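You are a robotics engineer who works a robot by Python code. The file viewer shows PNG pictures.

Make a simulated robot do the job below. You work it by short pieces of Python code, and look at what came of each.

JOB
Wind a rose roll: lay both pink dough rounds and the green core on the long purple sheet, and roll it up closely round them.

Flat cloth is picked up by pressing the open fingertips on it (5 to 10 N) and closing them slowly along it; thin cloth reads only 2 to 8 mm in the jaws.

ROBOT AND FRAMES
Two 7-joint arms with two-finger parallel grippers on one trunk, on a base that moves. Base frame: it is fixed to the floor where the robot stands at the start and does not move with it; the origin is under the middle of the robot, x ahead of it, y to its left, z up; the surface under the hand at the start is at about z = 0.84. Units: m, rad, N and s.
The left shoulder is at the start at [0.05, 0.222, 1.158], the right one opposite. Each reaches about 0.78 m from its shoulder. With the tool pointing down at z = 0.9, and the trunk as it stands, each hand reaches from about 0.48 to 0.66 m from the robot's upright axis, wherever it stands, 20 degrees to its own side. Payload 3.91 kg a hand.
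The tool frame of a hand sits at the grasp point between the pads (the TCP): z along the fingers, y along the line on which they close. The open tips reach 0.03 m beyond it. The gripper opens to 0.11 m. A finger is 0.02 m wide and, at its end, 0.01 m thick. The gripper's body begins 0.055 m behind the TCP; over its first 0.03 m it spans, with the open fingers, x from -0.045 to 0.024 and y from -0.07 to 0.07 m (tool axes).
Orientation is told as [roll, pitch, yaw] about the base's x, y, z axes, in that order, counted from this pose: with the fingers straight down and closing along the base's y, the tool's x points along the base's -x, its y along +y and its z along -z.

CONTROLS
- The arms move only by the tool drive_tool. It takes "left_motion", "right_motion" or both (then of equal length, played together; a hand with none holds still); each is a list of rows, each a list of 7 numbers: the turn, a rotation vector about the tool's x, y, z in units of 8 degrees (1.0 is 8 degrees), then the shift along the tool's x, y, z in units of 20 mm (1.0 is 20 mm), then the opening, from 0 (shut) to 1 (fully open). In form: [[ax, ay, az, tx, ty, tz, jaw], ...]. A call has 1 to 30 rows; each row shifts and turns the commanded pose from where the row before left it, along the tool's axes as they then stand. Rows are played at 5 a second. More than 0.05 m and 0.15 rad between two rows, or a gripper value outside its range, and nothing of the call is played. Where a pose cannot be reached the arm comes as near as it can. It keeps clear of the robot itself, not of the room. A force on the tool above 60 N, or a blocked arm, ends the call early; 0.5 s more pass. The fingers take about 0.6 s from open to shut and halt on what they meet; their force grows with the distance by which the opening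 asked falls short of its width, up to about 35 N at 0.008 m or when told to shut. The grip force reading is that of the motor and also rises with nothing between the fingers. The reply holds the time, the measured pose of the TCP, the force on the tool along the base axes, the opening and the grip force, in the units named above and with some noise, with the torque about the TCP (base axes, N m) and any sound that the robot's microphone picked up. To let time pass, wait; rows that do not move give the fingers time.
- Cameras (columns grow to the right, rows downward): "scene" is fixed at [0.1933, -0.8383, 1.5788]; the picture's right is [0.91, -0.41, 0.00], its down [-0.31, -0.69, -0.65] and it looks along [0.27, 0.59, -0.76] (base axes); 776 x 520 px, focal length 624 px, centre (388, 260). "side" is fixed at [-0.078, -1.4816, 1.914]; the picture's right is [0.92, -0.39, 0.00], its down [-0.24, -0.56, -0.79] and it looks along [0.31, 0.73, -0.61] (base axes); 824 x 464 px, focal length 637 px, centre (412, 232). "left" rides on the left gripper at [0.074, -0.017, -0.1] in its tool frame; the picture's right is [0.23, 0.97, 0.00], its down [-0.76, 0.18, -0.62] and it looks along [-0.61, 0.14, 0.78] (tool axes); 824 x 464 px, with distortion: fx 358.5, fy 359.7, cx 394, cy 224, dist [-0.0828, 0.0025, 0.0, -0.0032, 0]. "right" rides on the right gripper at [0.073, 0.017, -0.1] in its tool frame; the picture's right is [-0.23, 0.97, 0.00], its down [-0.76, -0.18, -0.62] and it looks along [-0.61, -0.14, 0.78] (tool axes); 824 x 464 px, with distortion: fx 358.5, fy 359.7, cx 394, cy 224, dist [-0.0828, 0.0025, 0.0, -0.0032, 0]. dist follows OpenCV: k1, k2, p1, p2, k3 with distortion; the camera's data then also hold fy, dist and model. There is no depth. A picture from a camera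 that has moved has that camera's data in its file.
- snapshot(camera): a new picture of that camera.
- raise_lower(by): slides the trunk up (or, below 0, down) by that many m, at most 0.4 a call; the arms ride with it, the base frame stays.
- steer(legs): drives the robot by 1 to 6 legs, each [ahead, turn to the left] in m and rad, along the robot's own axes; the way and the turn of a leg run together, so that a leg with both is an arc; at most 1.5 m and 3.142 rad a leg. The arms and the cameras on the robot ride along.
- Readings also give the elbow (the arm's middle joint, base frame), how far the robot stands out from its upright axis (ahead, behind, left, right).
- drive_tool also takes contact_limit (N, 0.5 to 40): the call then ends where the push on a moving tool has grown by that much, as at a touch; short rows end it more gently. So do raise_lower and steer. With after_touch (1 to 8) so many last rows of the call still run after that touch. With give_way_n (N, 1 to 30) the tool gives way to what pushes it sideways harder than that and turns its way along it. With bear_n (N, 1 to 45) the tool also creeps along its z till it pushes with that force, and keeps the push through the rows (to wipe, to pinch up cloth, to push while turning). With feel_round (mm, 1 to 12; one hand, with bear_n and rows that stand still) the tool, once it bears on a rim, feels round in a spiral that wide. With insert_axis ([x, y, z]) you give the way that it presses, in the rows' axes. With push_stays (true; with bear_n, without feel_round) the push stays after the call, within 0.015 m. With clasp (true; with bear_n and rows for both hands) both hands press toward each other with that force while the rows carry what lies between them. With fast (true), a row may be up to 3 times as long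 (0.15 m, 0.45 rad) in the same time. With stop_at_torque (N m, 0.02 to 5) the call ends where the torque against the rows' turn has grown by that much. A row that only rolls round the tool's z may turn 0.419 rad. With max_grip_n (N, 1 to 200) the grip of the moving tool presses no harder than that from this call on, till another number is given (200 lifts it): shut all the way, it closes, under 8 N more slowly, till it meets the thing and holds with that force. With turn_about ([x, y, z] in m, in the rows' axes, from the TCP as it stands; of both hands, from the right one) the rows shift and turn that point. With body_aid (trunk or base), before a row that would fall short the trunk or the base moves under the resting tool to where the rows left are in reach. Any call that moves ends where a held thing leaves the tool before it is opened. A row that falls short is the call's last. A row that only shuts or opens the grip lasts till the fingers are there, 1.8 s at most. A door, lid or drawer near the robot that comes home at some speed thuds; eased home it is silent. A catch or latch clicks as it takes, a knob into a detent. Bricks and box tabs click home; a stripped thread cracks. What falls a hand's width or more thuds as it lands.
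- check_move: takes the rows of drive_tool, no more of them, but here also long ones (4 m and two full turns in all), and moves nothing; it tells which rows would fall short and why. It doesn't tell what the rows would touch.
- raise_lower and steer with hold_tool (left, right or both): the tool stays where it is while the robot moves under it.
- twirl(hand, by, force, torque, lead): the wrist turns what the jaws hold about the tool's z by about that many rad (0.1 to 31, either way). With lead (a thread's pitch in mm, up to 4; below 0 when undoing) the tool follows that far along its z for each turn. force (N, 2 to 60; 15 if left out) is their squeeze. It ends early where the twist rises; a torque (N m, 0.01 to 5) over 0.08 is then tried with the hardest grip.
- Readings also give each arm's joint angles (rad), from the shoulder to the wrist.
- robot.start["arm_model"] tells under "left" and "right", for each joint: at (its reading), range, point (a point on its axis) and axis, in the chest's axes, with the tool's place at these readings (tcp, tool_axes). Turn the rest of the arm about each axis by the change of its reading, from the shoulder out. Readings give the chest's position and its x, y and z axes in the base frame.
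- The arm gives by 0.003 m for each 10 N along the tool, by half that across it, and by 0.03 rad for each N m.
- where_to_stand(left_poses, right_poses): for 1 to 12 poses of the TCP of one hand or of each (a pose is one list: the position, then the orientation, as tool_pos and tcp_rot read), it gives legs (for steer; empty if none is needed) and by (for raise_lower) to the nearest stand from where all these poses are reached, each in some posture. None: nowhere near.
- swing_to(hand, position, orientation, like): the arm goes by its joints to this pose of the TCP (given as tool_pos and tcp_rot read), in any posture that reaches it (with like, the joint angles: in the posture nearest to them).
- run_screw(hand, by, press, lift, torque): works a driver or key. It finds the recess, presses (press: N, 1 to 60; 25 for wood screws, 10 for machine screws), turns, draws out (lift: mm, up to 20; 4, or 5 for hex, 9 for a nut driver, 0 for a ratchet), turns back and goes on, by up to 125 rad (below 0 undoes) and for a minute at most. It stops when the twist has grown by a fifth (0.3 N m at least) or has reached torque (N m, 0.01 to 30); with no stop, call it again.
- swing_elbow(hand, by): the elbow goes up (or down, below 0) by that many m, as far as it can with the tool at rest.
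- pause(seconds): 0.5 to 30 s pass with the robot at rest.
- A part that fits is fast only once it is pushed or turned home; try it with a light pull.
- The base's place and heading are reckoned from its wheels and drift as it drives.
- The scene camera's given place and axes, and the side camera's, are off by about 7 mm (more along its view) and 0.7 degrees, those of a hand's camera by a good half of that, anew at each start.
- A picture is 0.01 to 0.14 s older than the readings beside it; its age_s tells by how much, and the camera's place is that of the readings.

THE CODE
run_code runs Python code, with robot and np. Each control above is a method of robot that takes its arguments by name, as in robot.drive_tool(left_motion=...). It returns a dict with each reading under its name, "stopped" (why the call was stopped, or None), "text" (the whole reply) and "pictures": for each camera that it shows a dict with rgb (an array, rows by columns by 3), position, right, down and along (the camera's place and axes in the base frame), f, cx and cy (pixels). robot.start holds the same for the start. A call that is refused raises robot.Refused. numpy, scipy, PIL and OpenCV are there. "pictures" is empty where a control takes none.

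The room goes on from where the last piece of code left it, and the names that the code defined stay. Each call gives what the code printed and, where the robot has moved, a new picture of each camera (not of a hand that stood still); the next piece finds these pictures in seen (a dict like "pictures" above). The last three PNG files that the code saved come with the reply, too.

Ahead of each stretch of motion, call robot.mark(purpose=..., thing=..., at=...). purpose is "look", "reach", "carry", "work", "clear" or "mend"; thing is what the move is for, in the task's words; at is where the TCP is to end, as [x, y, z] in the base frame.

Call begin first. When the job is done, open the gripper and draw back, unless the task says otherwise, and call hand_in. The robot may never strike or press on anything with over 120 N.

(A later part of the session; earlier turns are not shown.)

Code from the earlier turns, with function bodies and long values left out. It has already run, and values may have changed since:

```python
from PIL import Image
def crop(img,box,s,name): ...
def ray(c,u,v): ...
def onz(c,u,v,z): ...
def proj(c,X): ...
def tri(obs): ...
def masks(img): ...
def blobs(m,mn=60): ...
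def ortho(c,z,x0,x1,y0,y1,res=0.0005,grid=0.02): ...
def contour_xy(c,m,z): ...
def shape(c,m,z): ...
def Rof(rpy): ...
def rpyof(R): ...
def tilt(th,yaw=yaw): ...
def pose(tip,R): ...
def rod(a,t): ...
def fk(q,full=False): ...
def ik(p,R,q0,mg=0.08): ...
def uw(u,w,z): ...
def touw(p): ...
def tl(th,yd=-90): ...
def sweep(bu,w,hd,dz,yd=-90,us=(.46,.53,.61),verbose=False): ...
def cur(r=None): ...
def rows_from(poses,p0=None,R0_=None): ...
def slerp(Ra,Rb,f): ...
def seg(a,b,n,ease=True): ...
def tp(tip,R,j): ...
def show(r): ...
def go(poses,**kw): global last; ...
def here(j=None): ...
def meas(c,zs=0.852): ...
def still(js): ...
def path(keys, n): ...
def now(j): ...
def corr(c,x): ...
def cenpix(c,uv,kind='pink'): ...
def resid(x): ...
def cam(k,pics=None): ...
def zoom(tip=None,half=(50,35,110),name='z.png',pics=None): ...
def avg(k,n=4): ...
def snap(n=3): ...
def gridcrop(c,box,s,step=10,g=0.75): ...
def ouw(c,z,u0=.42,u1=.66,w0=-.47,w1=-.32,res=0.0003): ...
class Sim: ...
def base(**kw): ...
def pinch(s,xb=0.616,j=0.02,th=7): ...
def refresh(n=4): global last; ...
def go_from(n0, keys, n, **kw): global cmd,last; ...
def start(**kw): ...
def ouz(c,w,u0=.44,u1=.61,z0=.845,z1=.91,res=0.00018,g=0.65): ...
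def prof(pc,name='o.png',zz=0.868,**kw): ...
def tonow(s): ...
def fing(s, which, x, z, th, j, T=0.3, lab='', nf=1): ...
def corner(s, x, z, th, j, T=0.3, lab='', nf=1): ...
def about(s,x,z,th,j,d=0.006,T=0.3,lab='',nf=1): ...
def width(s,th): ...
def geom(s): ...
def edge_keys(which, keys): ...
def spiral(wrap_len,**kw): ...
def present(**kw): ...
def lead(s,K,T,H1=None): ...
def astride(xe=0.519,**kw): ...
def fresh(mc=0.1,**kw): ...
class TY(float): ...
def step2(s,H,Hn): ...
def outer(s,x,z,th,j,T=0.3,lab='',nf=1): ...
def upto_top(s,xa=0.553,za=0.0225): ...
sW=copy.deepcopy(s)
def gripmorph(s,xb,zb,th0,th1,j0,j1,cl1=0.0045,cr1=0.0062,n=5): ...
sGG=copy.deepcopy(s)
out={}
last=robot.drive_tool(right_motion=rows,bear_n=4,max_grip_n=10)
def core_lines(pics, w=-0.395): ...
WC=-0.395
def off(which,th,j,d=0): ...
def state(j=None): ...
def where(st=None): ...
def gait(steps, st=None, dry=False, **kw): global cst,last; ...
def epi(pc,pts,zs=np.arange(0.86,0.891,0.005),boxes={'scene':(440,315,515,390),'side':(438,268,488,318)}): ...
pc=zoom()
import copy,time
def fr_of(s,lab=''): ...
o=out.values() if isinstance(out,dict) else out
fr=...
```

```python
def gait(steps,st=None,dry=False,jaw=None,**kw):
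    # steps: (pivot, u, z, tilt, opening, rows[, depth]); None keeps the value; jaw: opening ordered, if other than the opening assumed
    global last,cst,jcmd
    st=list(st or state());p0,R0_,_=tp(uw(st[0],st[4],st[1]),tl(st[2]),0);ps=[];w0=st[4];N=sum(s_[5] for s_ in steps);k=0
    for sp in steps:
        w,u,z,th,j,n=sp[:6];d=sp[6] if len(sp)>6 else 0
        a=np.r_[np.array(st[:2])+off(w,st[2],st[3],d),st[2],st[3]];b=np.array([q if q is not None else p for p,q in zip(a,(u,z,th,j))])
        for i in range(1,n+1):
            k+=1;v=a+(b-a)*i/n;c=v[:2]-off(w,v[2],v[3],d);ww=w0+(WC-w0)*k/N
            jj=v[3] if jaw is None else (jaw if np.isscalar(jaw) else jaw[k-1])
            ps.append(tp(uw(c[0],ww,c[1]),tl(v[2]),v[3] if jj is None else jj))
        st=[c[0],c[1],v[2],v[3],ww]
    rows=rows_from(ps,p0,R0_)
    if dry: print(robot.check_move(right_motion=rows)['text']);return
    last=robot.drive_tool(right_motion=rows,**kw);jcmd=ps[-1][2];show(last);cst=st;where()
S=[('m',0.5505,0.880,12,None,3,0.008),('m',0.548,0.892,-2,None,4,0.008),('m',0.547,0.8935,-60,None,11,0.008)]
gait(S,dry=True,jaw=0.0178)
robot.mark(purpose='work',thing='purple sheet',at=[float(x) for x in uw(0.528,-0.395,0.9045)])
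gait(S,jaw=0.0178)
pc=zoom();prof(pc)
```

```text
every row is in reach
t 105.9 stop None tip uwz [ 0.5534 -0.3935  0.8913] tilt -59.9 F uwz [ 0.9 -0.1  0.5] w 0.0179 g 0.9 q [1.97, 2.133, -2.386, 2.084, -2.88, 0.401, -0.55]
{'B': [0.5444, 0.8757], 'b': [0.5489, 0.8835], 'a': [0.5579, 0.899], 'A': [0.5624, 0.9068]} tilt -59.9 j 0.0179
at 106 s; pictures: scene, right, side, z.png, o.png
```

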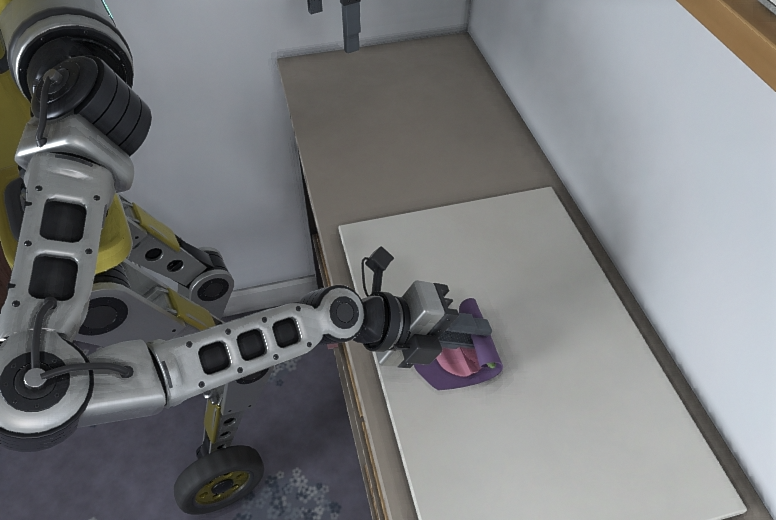

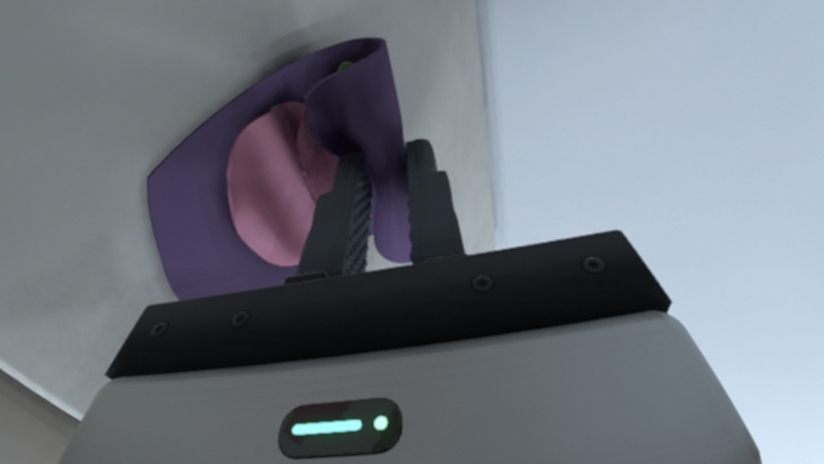

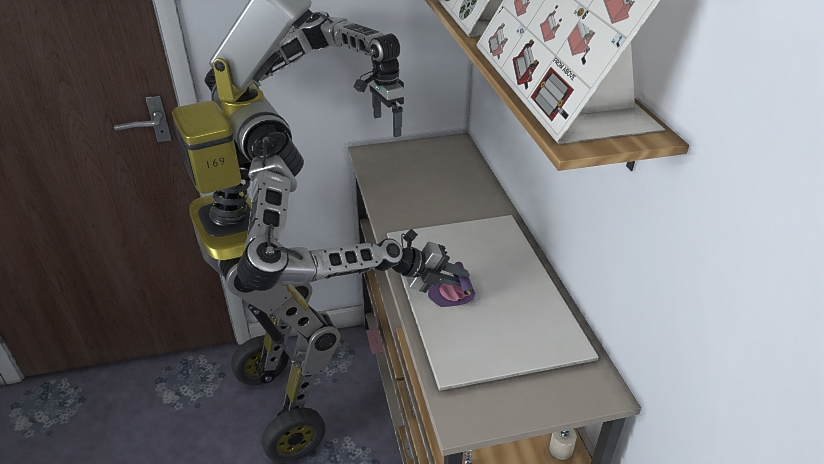

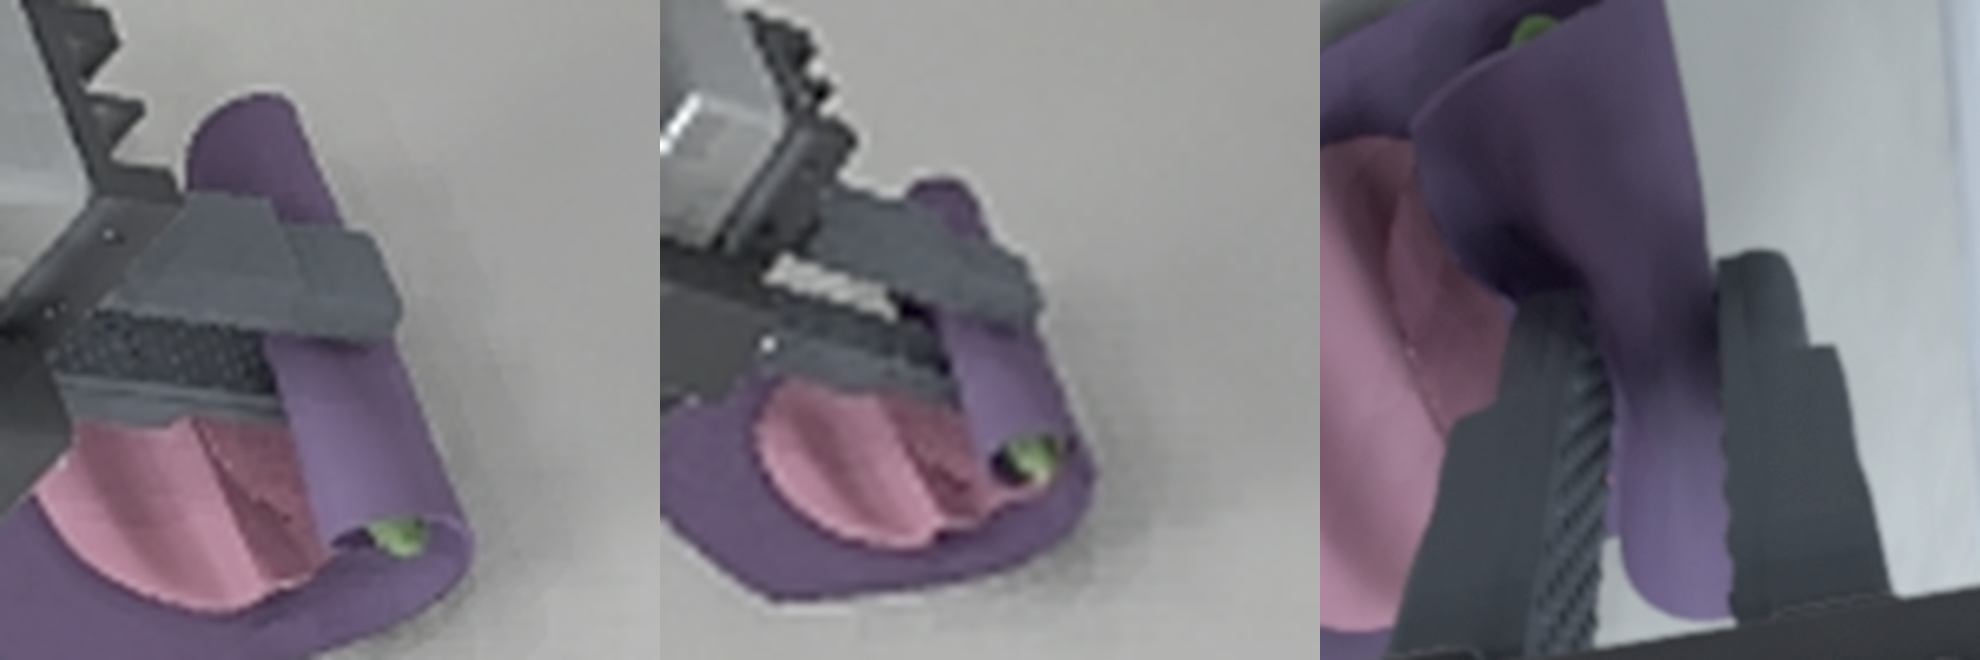

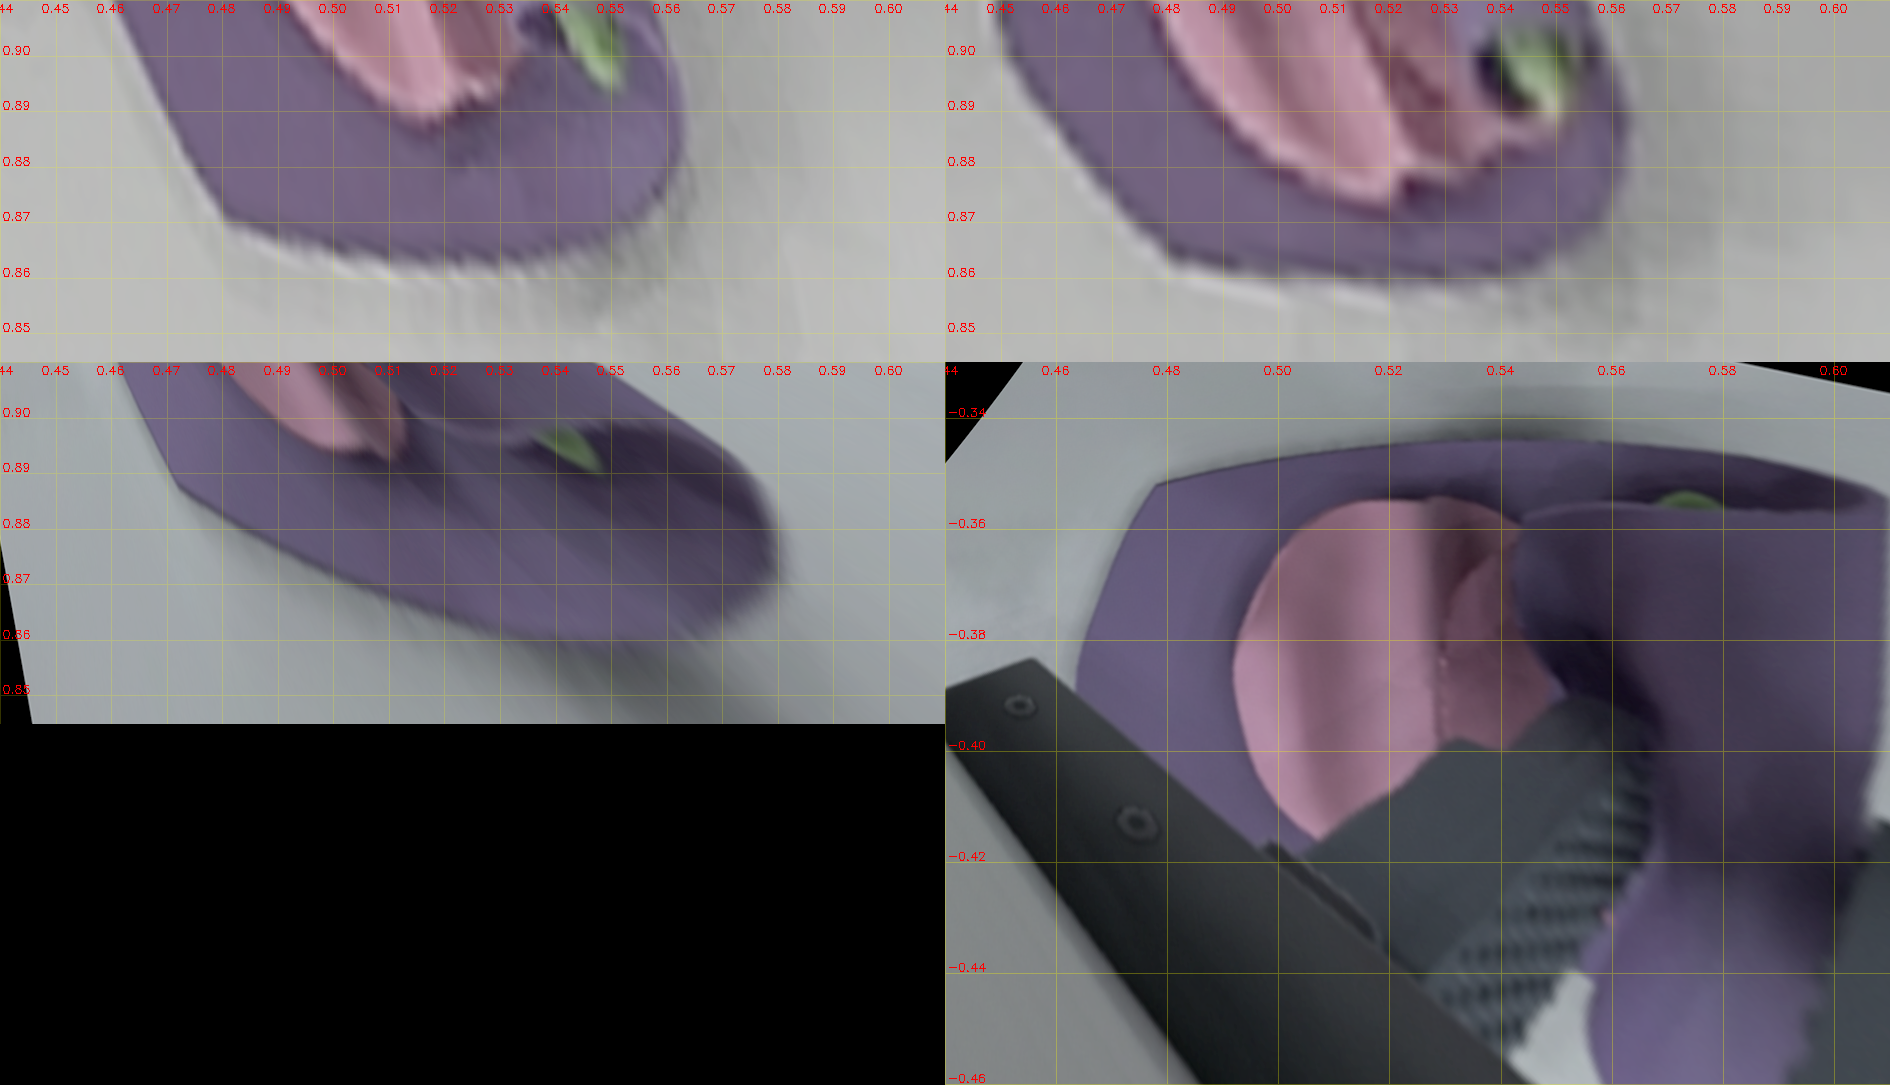

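```python
pc=snap(8)
def prof2(pc,u0=.48,u1=.59,z1=.93,name='o.png',w=-0.4445):
    a=np.hstack([ouz(cam(k,pc),w,u0=u0,u1=u1,z0=.845,z1=z1,res=0.00012) for k in ('scene','side')])
    Image.fromarray(a).save(name)
prof2(pc)
im=Image.fromarray(pc['right']['rgb']).crop((220,20,480,280)).resize((1040,1040),Image.LANCZOS)
Image.fromarray((255*(np.array(im)/255.)**0.55).astype(np.uint8)).save('r.png')
```

```text
at 106 s; pictures: o.png, r.png
```

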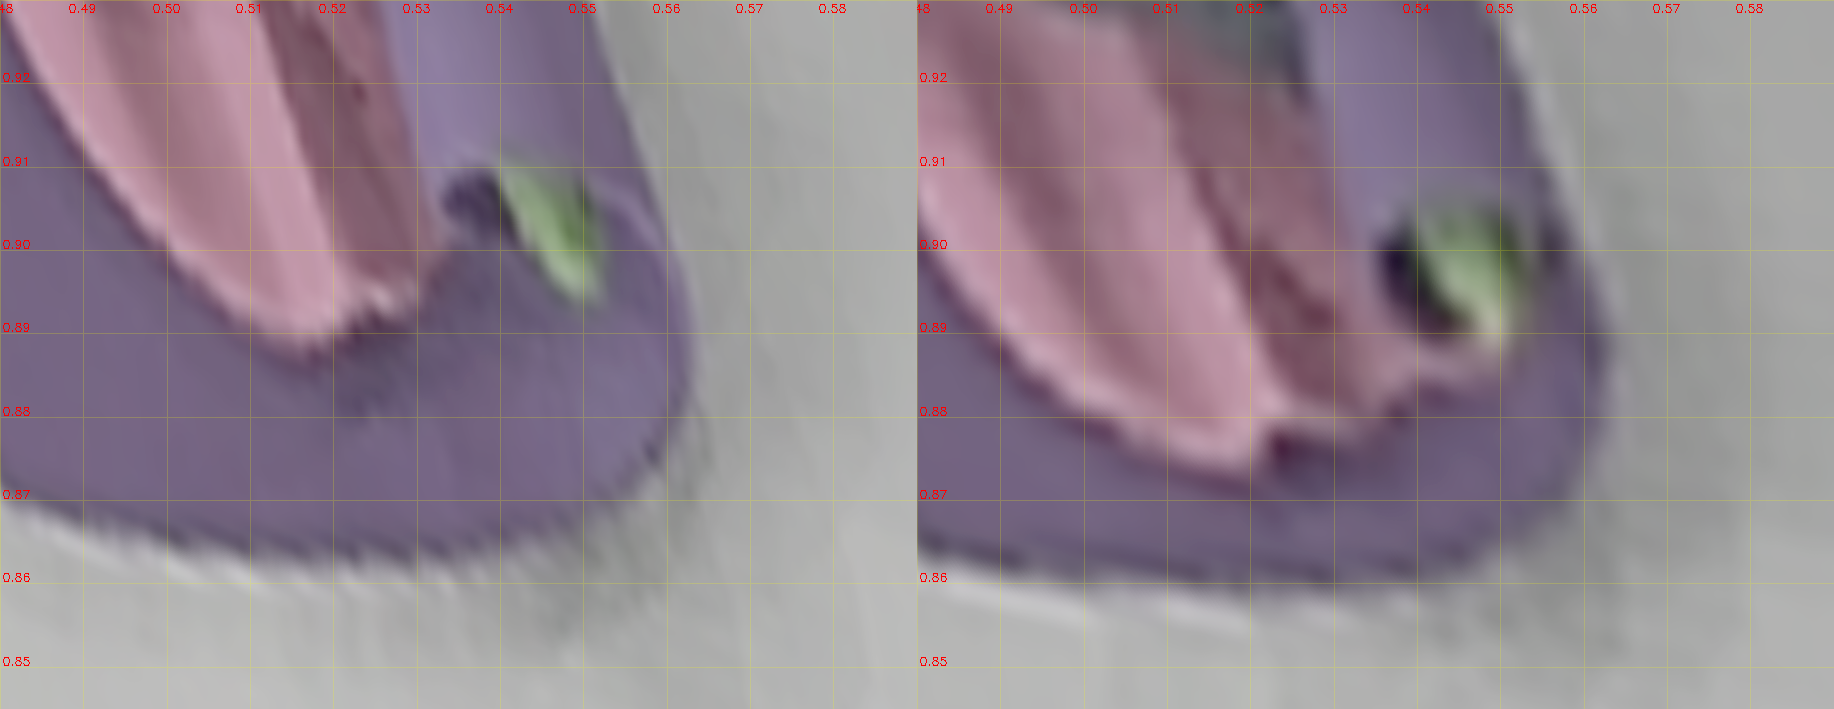

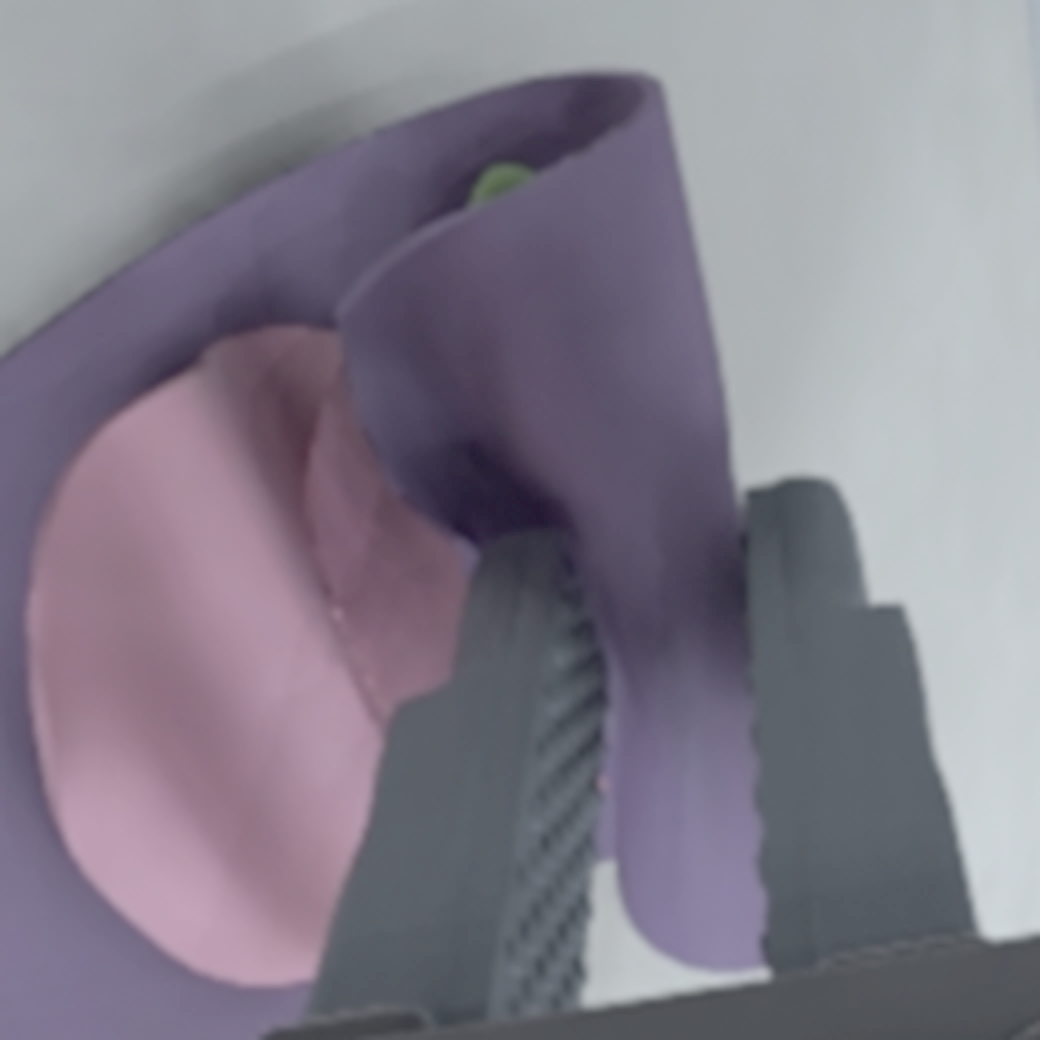

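```python
robot.mark(purpose='work',thing='purple sheet',at=[float(x) for x in uw(0.517,-0.395,0.896)])
gait([('B',0.5345,0.8655,-60,None,5)],jaw=0.0178)
pc=zoom(pics=snap(6));prof2(pc)
```

```text
t 107.2 stop None tip uwz [ 0.544  -0.3959  0.8802] tilt -59.9 F uwz [ 1.3  0.7 -0.1] w 0.0179 g 0.2 q [2.072, 2.234, -2.438, 2.08, -2.761, 0.403, -0.77]
{'B': [0.535, 0.8646], 'b': [0.5395, 0.8724], 'a': [0.5485, 0.8879], 'A': [0.553, 0.8957]} tilt -59.9 j 0.0179
at 107 s; pictures: scene, right, side, z.png, o.png
```

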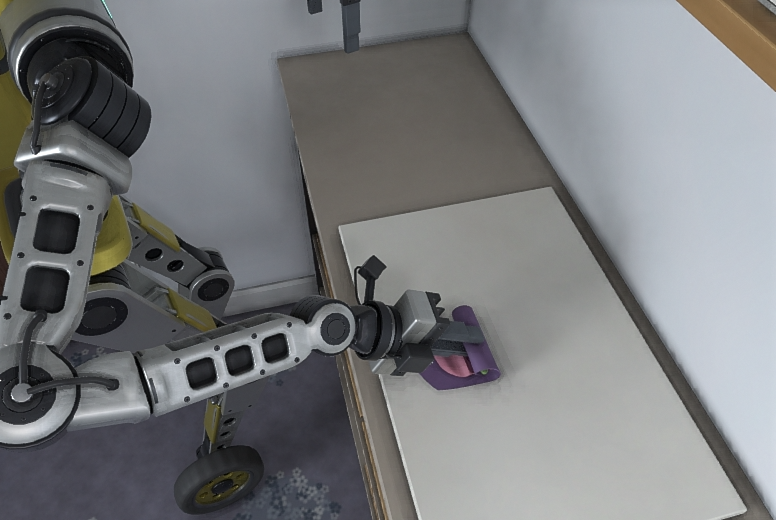

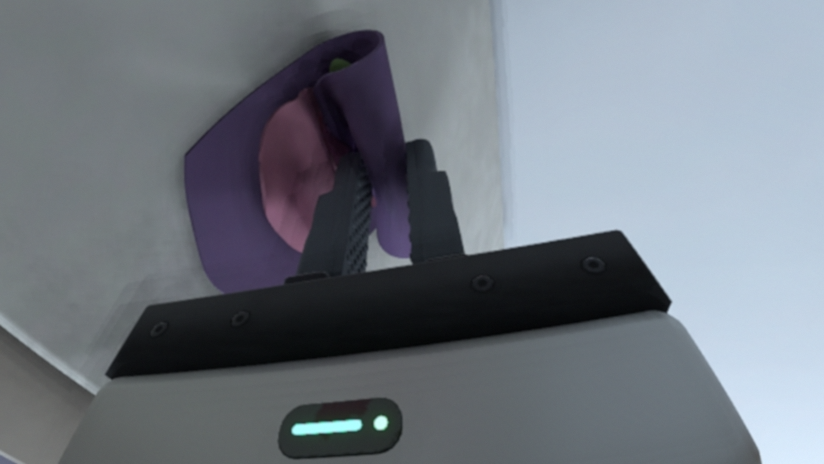

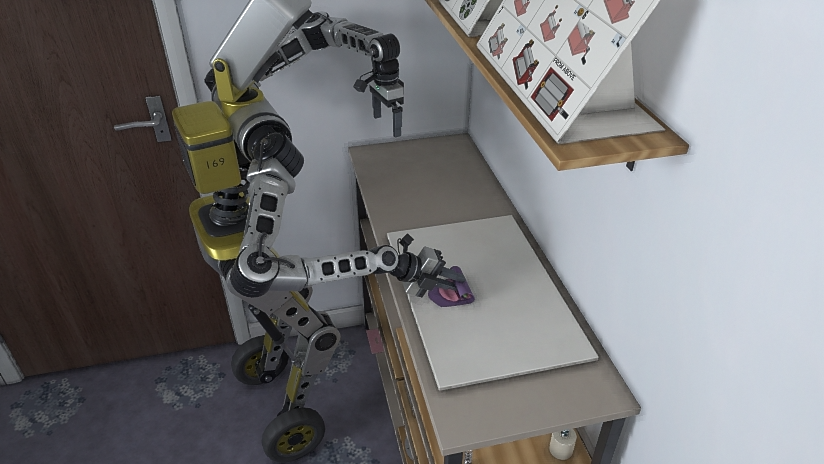

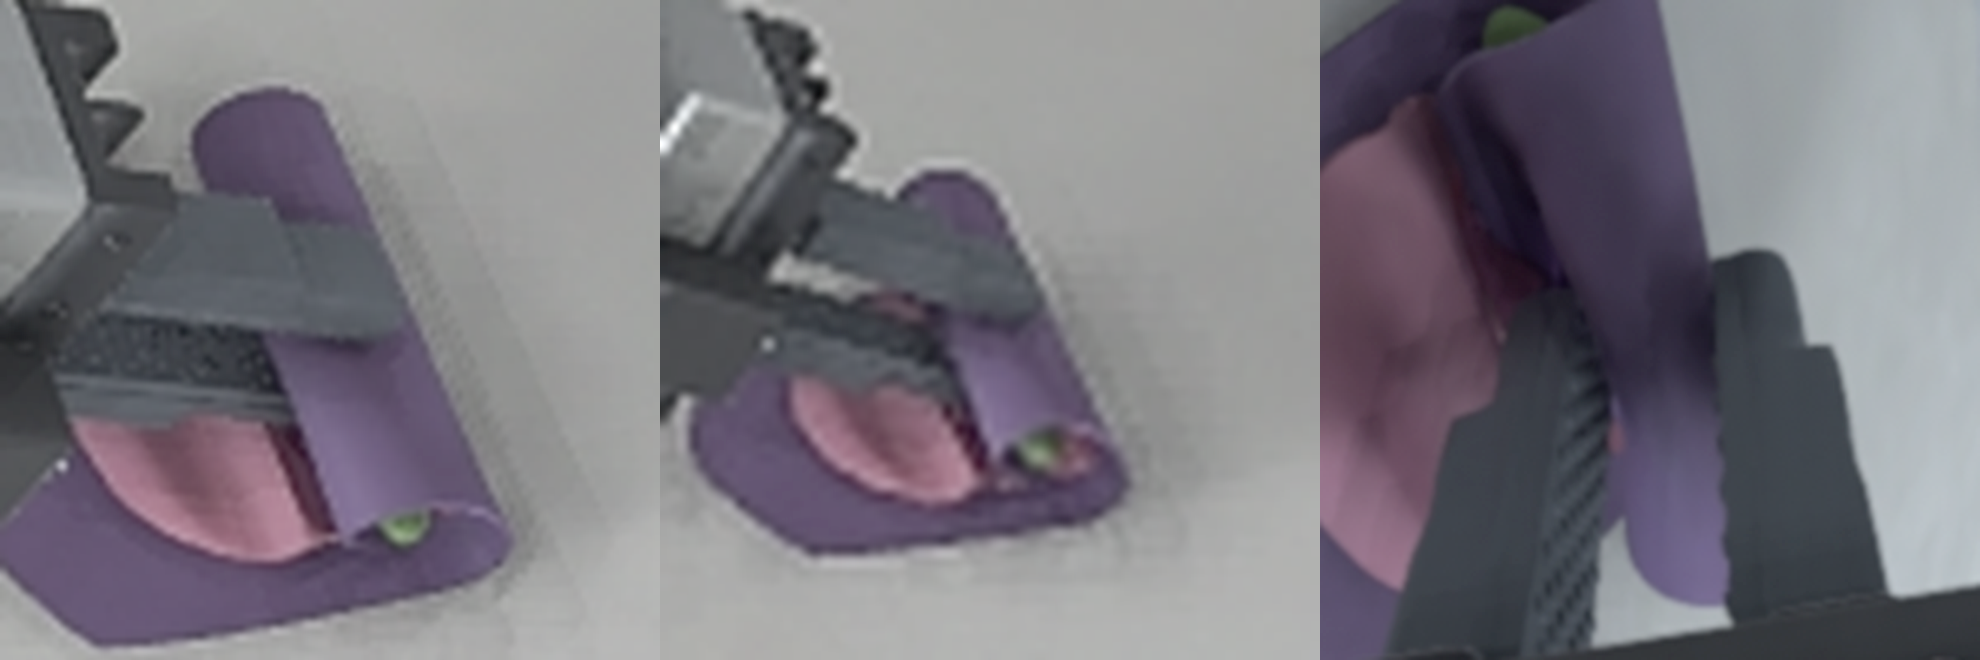

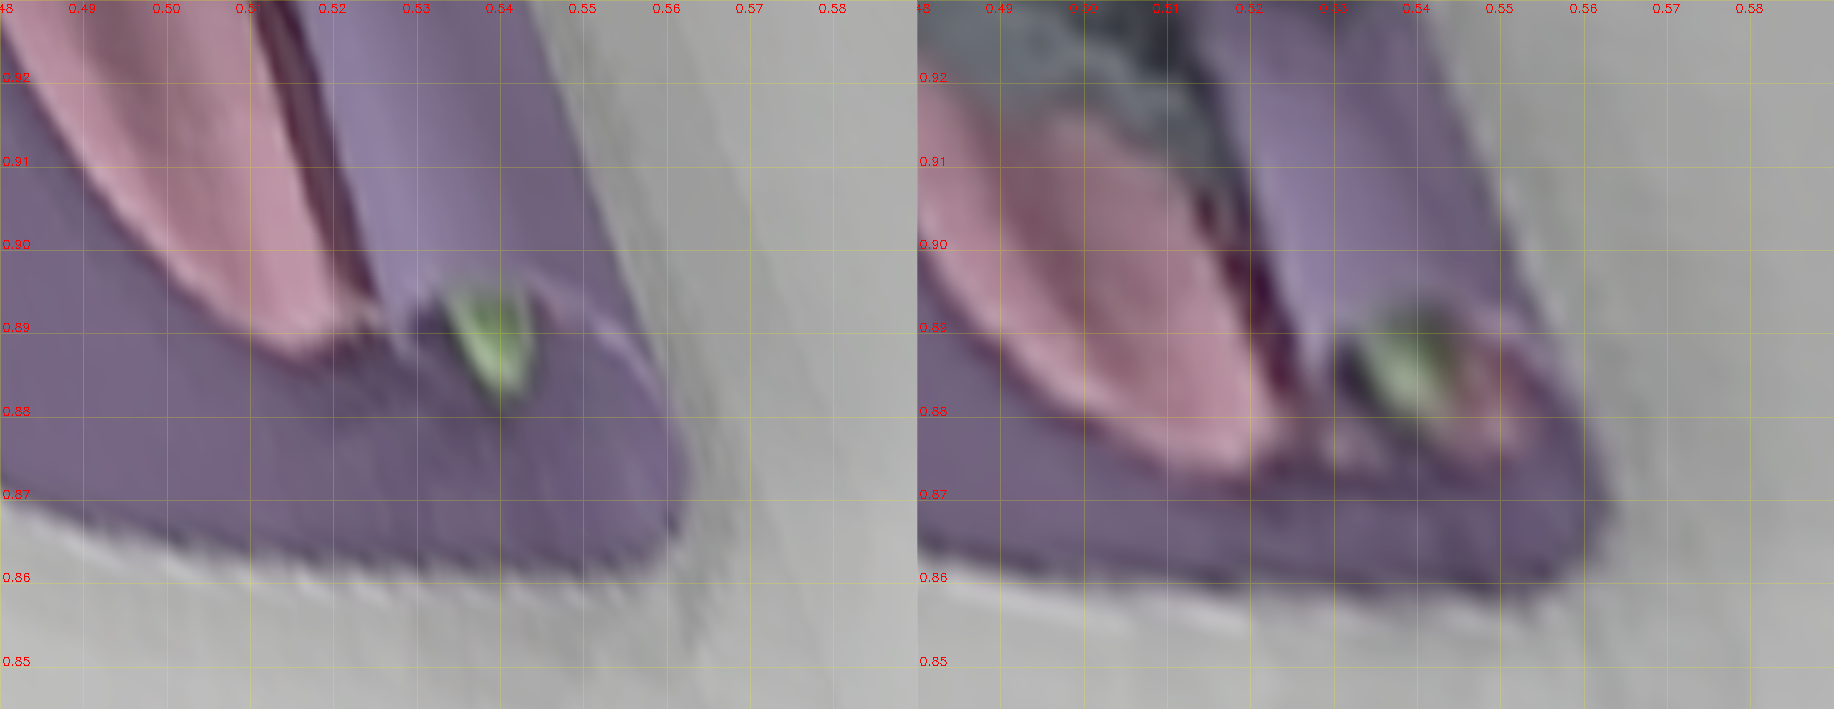

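```python
t0=time.time()
s=copy.deepcopy(sGG);s.frames=[]
about(s,0.548,0.039,0,0.0185,d=0.004,T=0.3,lab='lift',nf=0)
about(s,0.549,0.041,-60,0.0185,d=0.004,T=0.4,lab='turn')
corner(s,0.535,0.0116,-60,0.0185,T=0.3,lab='set')
sS=copy.deepcopy(s);sS.frames=[]
fing(s,'a',0.544,0.0325,-38,0.0215,T=0.25,lab='e1')
fing(s,'a',0.539,0.0275,-15,0.028,T=0.25,lab='e2')
fing(s,'a',0.536,0.026,10,0.028,T=0.25,lab='e3')
sE=copy.deepcopy(s);sE.frames=[]
s2=copy.deepcopy(sE);fing(s2,'a',0.54,0.06,10,0.028,T=0.5,lab='free',nf=3);s2.to(T=0.5,lab='wait')
s.draw('sim.png',fr=s.frames+s2.frames);print(time.time()-t0)
```

```text
28.41672396659851
at 107 s; pictures: sim.png
```

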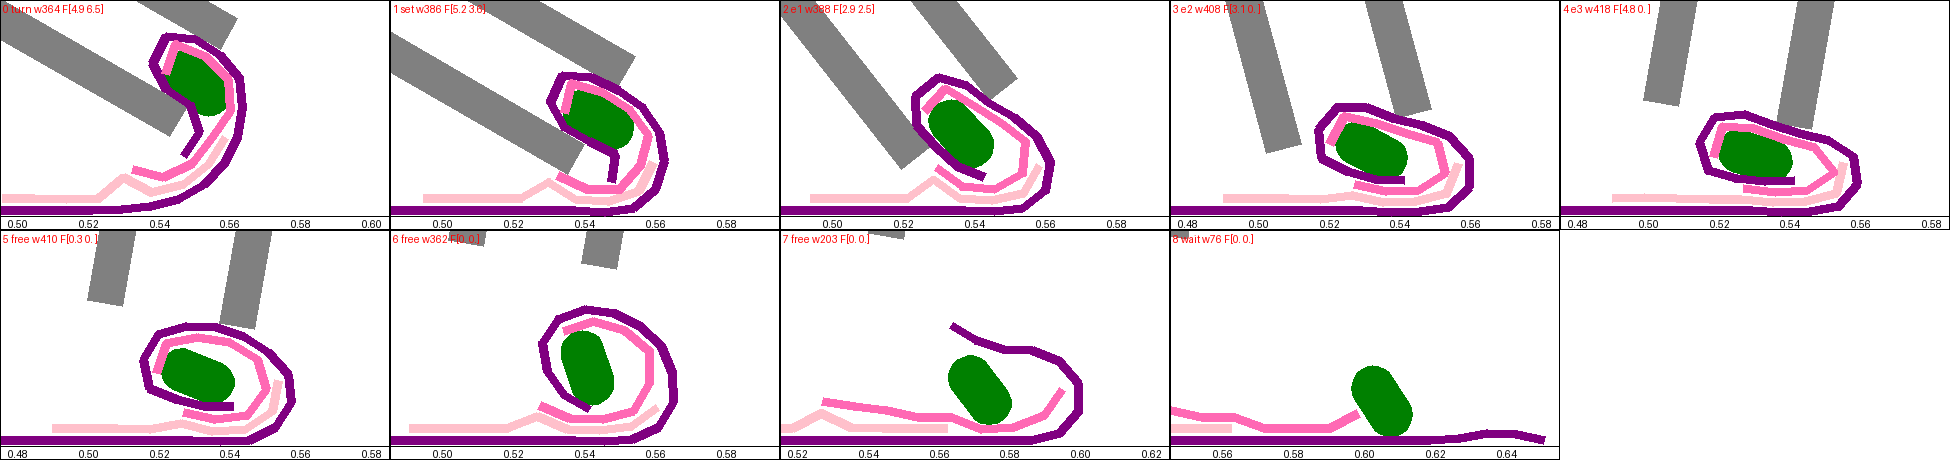

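```python
t0=time.time()
s=copy.deepcopy(sE)
fing(s,'a',0.537,0.026,14,0.014,T=0.2,lab='close')
fing(s,'b',0.5245,0.026,-8,0.014,T=0.2,lab='land')
fing(s,'b',0.5245,0.026,-5,0.044,T=0.25,lab='open')
fing(s,'b',0.524,0.026,24,0.044,T=0.25,lab='behind')
sB=copy.deepcopy(s);sB.frames=[]
fing(s,'b',0.521,0.025,28,0.034,T=0.25,lab='r1')
fing(s,'b',0.514,0.021,15,0.032,T=0.25,lab='r2')
fing(s,'b',0.508,0.014,-10,0.031,T=0.25,lab='r3')
sR=copy.deepcopy(s);sR.frames=[]
about(s,0.512,0.028,-40,0.031,d=0.003,T=0.25,lab='r4')
about(s,0.503,0.031,-60,0.031,d=0.003,T=0.25,lab='r5')
sR5=copy.deepcopy(s);sR5.frames=[]
s.draw('sim.png');print(time.time()-t0)
```

```text
22.428749799728394
at 107 s; pictures: sim.png
```

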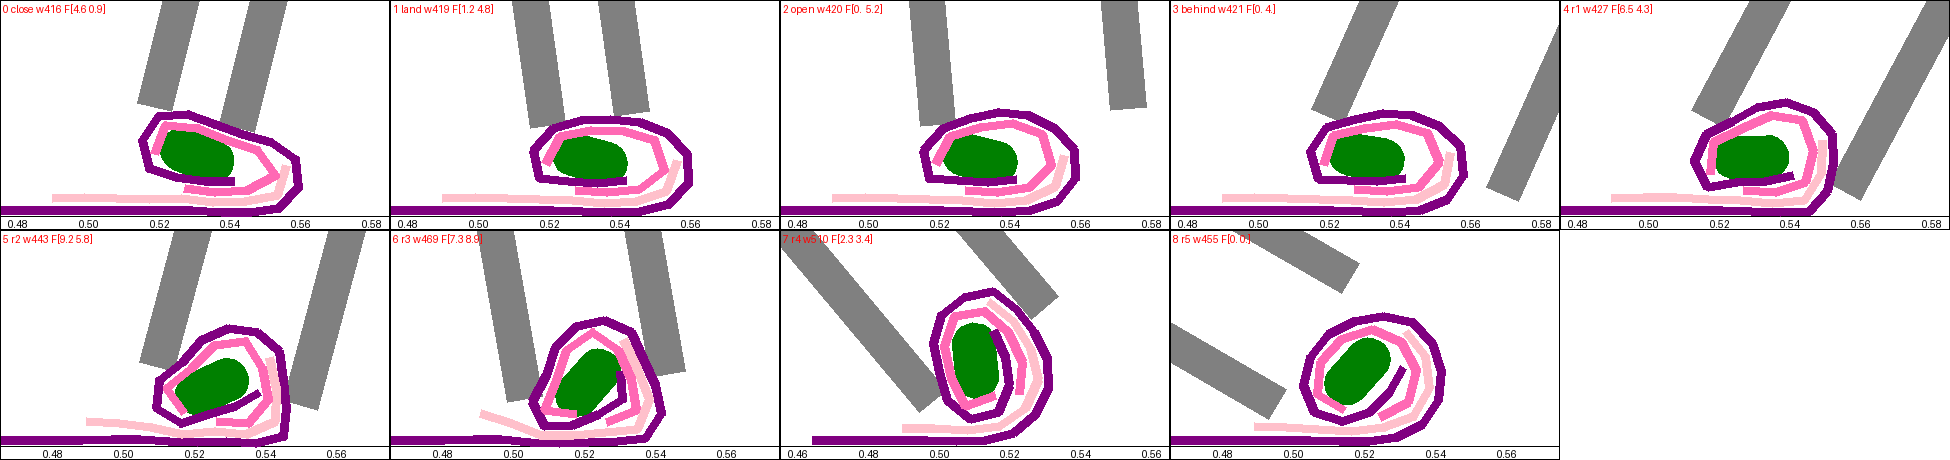

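```python
def ab(s,a,b,T=0.25,lab=''):
    d=np.array(a)-np.array(b);fing(s,'a',a[0],a[1],-np.degrees(np.arctan2(d[1],d[0])),np.hypot(*d),T=T,lab=lab)
t0=time.time()
s=copy.deepcopy(sR)
ab(s,(0.526,0.028),(0.499,0.012),lab='r4')
ab(s,(0.512,0.033),(0.483,0.013),lab='r5')
ab(s,(0.497,0.031),(0.464,0.014),lab='r6')
s6=copy.deepcopy(s);s6.frames=[]
ab(s,(0.482,0.030),(0.445,0.020),lab='r7')
s7=copy.deepcopy(s);s7.frames=[]
ab(s,(0.470,0.030),(0.430,0.024),lab='r8')
s8=copy.deepcopy(s);s8.frames=[]
fr=list(s.frames)
for q in (s7,s8):
    s2=copy.deepcopy(q);fing(s2,'a',None,0.06,None,None,T=0.6,lab='free',nf=3);s2.to(T=0.6,lab='wait',nf=2);fr+=s2.frames
s.draw('sim.png',fr=fr);print(time.time()-t0)
```

```text
38.274816036224365
at 107 s; pictures: sim.png
```

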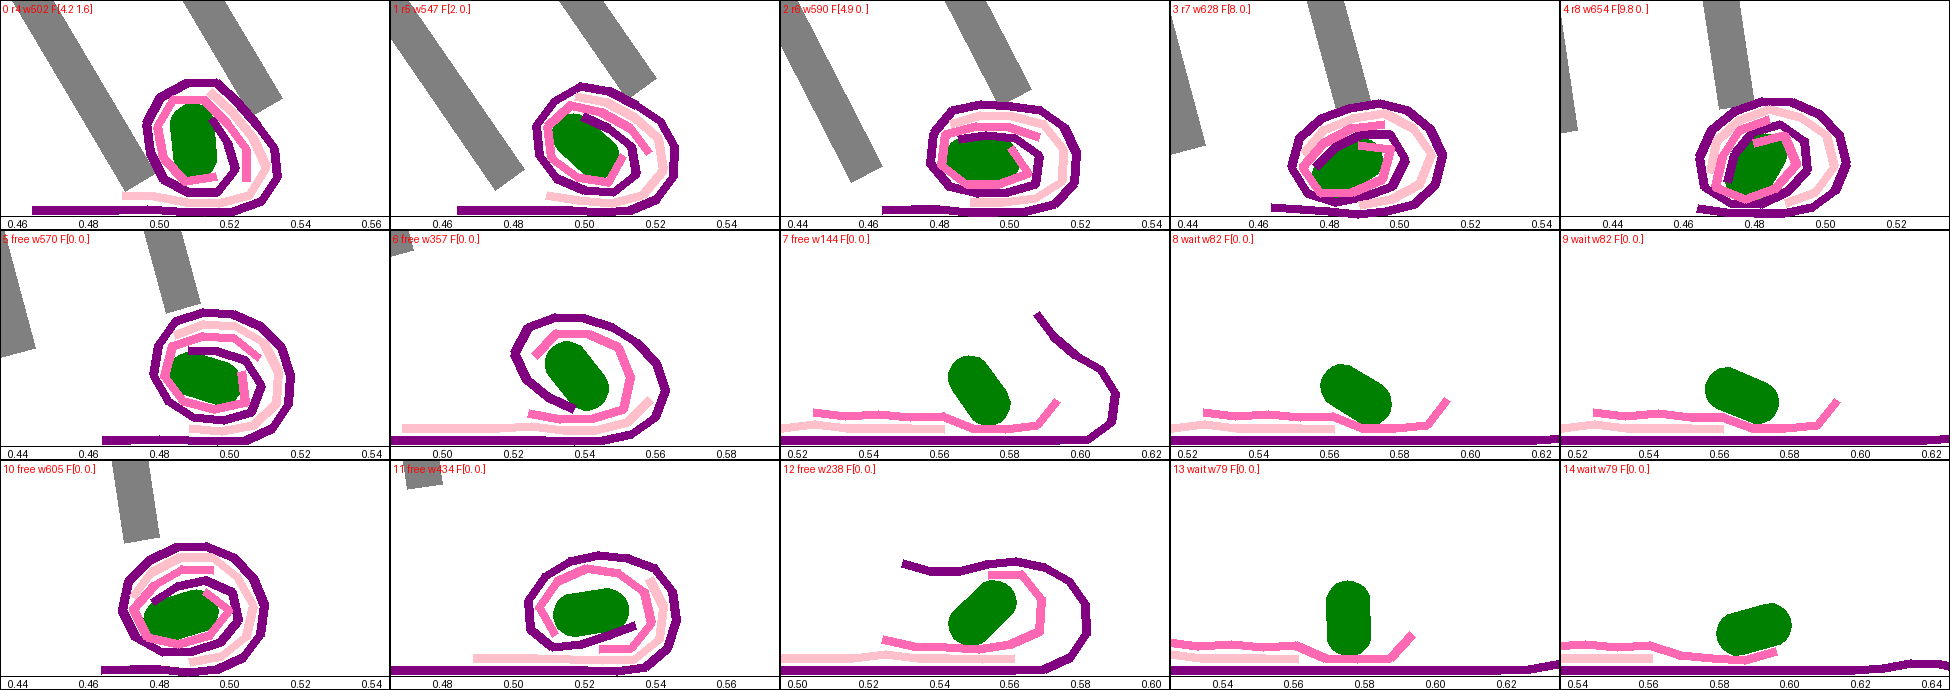

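```python
def qjaw(steps,j0=None):
    # the orders to the jaws, in steps of 3 mm or none
    j=jcmd if j0 is None else j0;ja=state()[3];out_=[]
    for sp in steps:
        jb=ja if sp[4] is None else sp[4]
        for i in range(1,sp[5]+1):
            v=ja+(jb-ja)*i/sp[5]
            if sp[4] is not None and abs(v-j)>=0.0018 and (v-j)*(jb-ja)>0: j=j+np.sign(v-j)*max(abs(v-j),0.0031)
            out_.append(j)
        ja=jb
    return out_
S=[('a',0.544,0.8845,-38,0.0215,6),('a',0.5395,0.879,-15,0.027,6),('a',0.538,0.8775,2,0.027,4)]
print(np.round(qjaw(S),4))
robot.mark(purpose='work',thing='purple sheet',at=[float(x) for x in uw(0.5255,-0.395,0.908)])
gait(S,jaw=qjaw(S))
pc=zoom(pics=snap(6));prof2(pc)
```

```text
[0.0178 0.0178 0.0209 0.0209 0.0209 0.0209 0.0209 0.024  0.024  0.024  0.0271 0.0271 0.0271 0.0271 0.0271 0.0271]
t 111.0 stop None tip uwz [ 0.5243 -0.3936  0.878 ] tilt 1.8 F uwz [-0.2 -0.   0.3] w 0.0269 g 0.0 q [1.655, 1.552, -1.864, 1.641, -1.576, 1.395, -1.227]
{'B': [0.5018, 0.8787], 'b': [0.5108, 0.8784], 'a': [0.5377, 0.8776], 'A': [0.5467, 0.8773]} tilt 1.8 j 0.0269
at 111 s; pictures: scene, right, side, z.png, o.png
```

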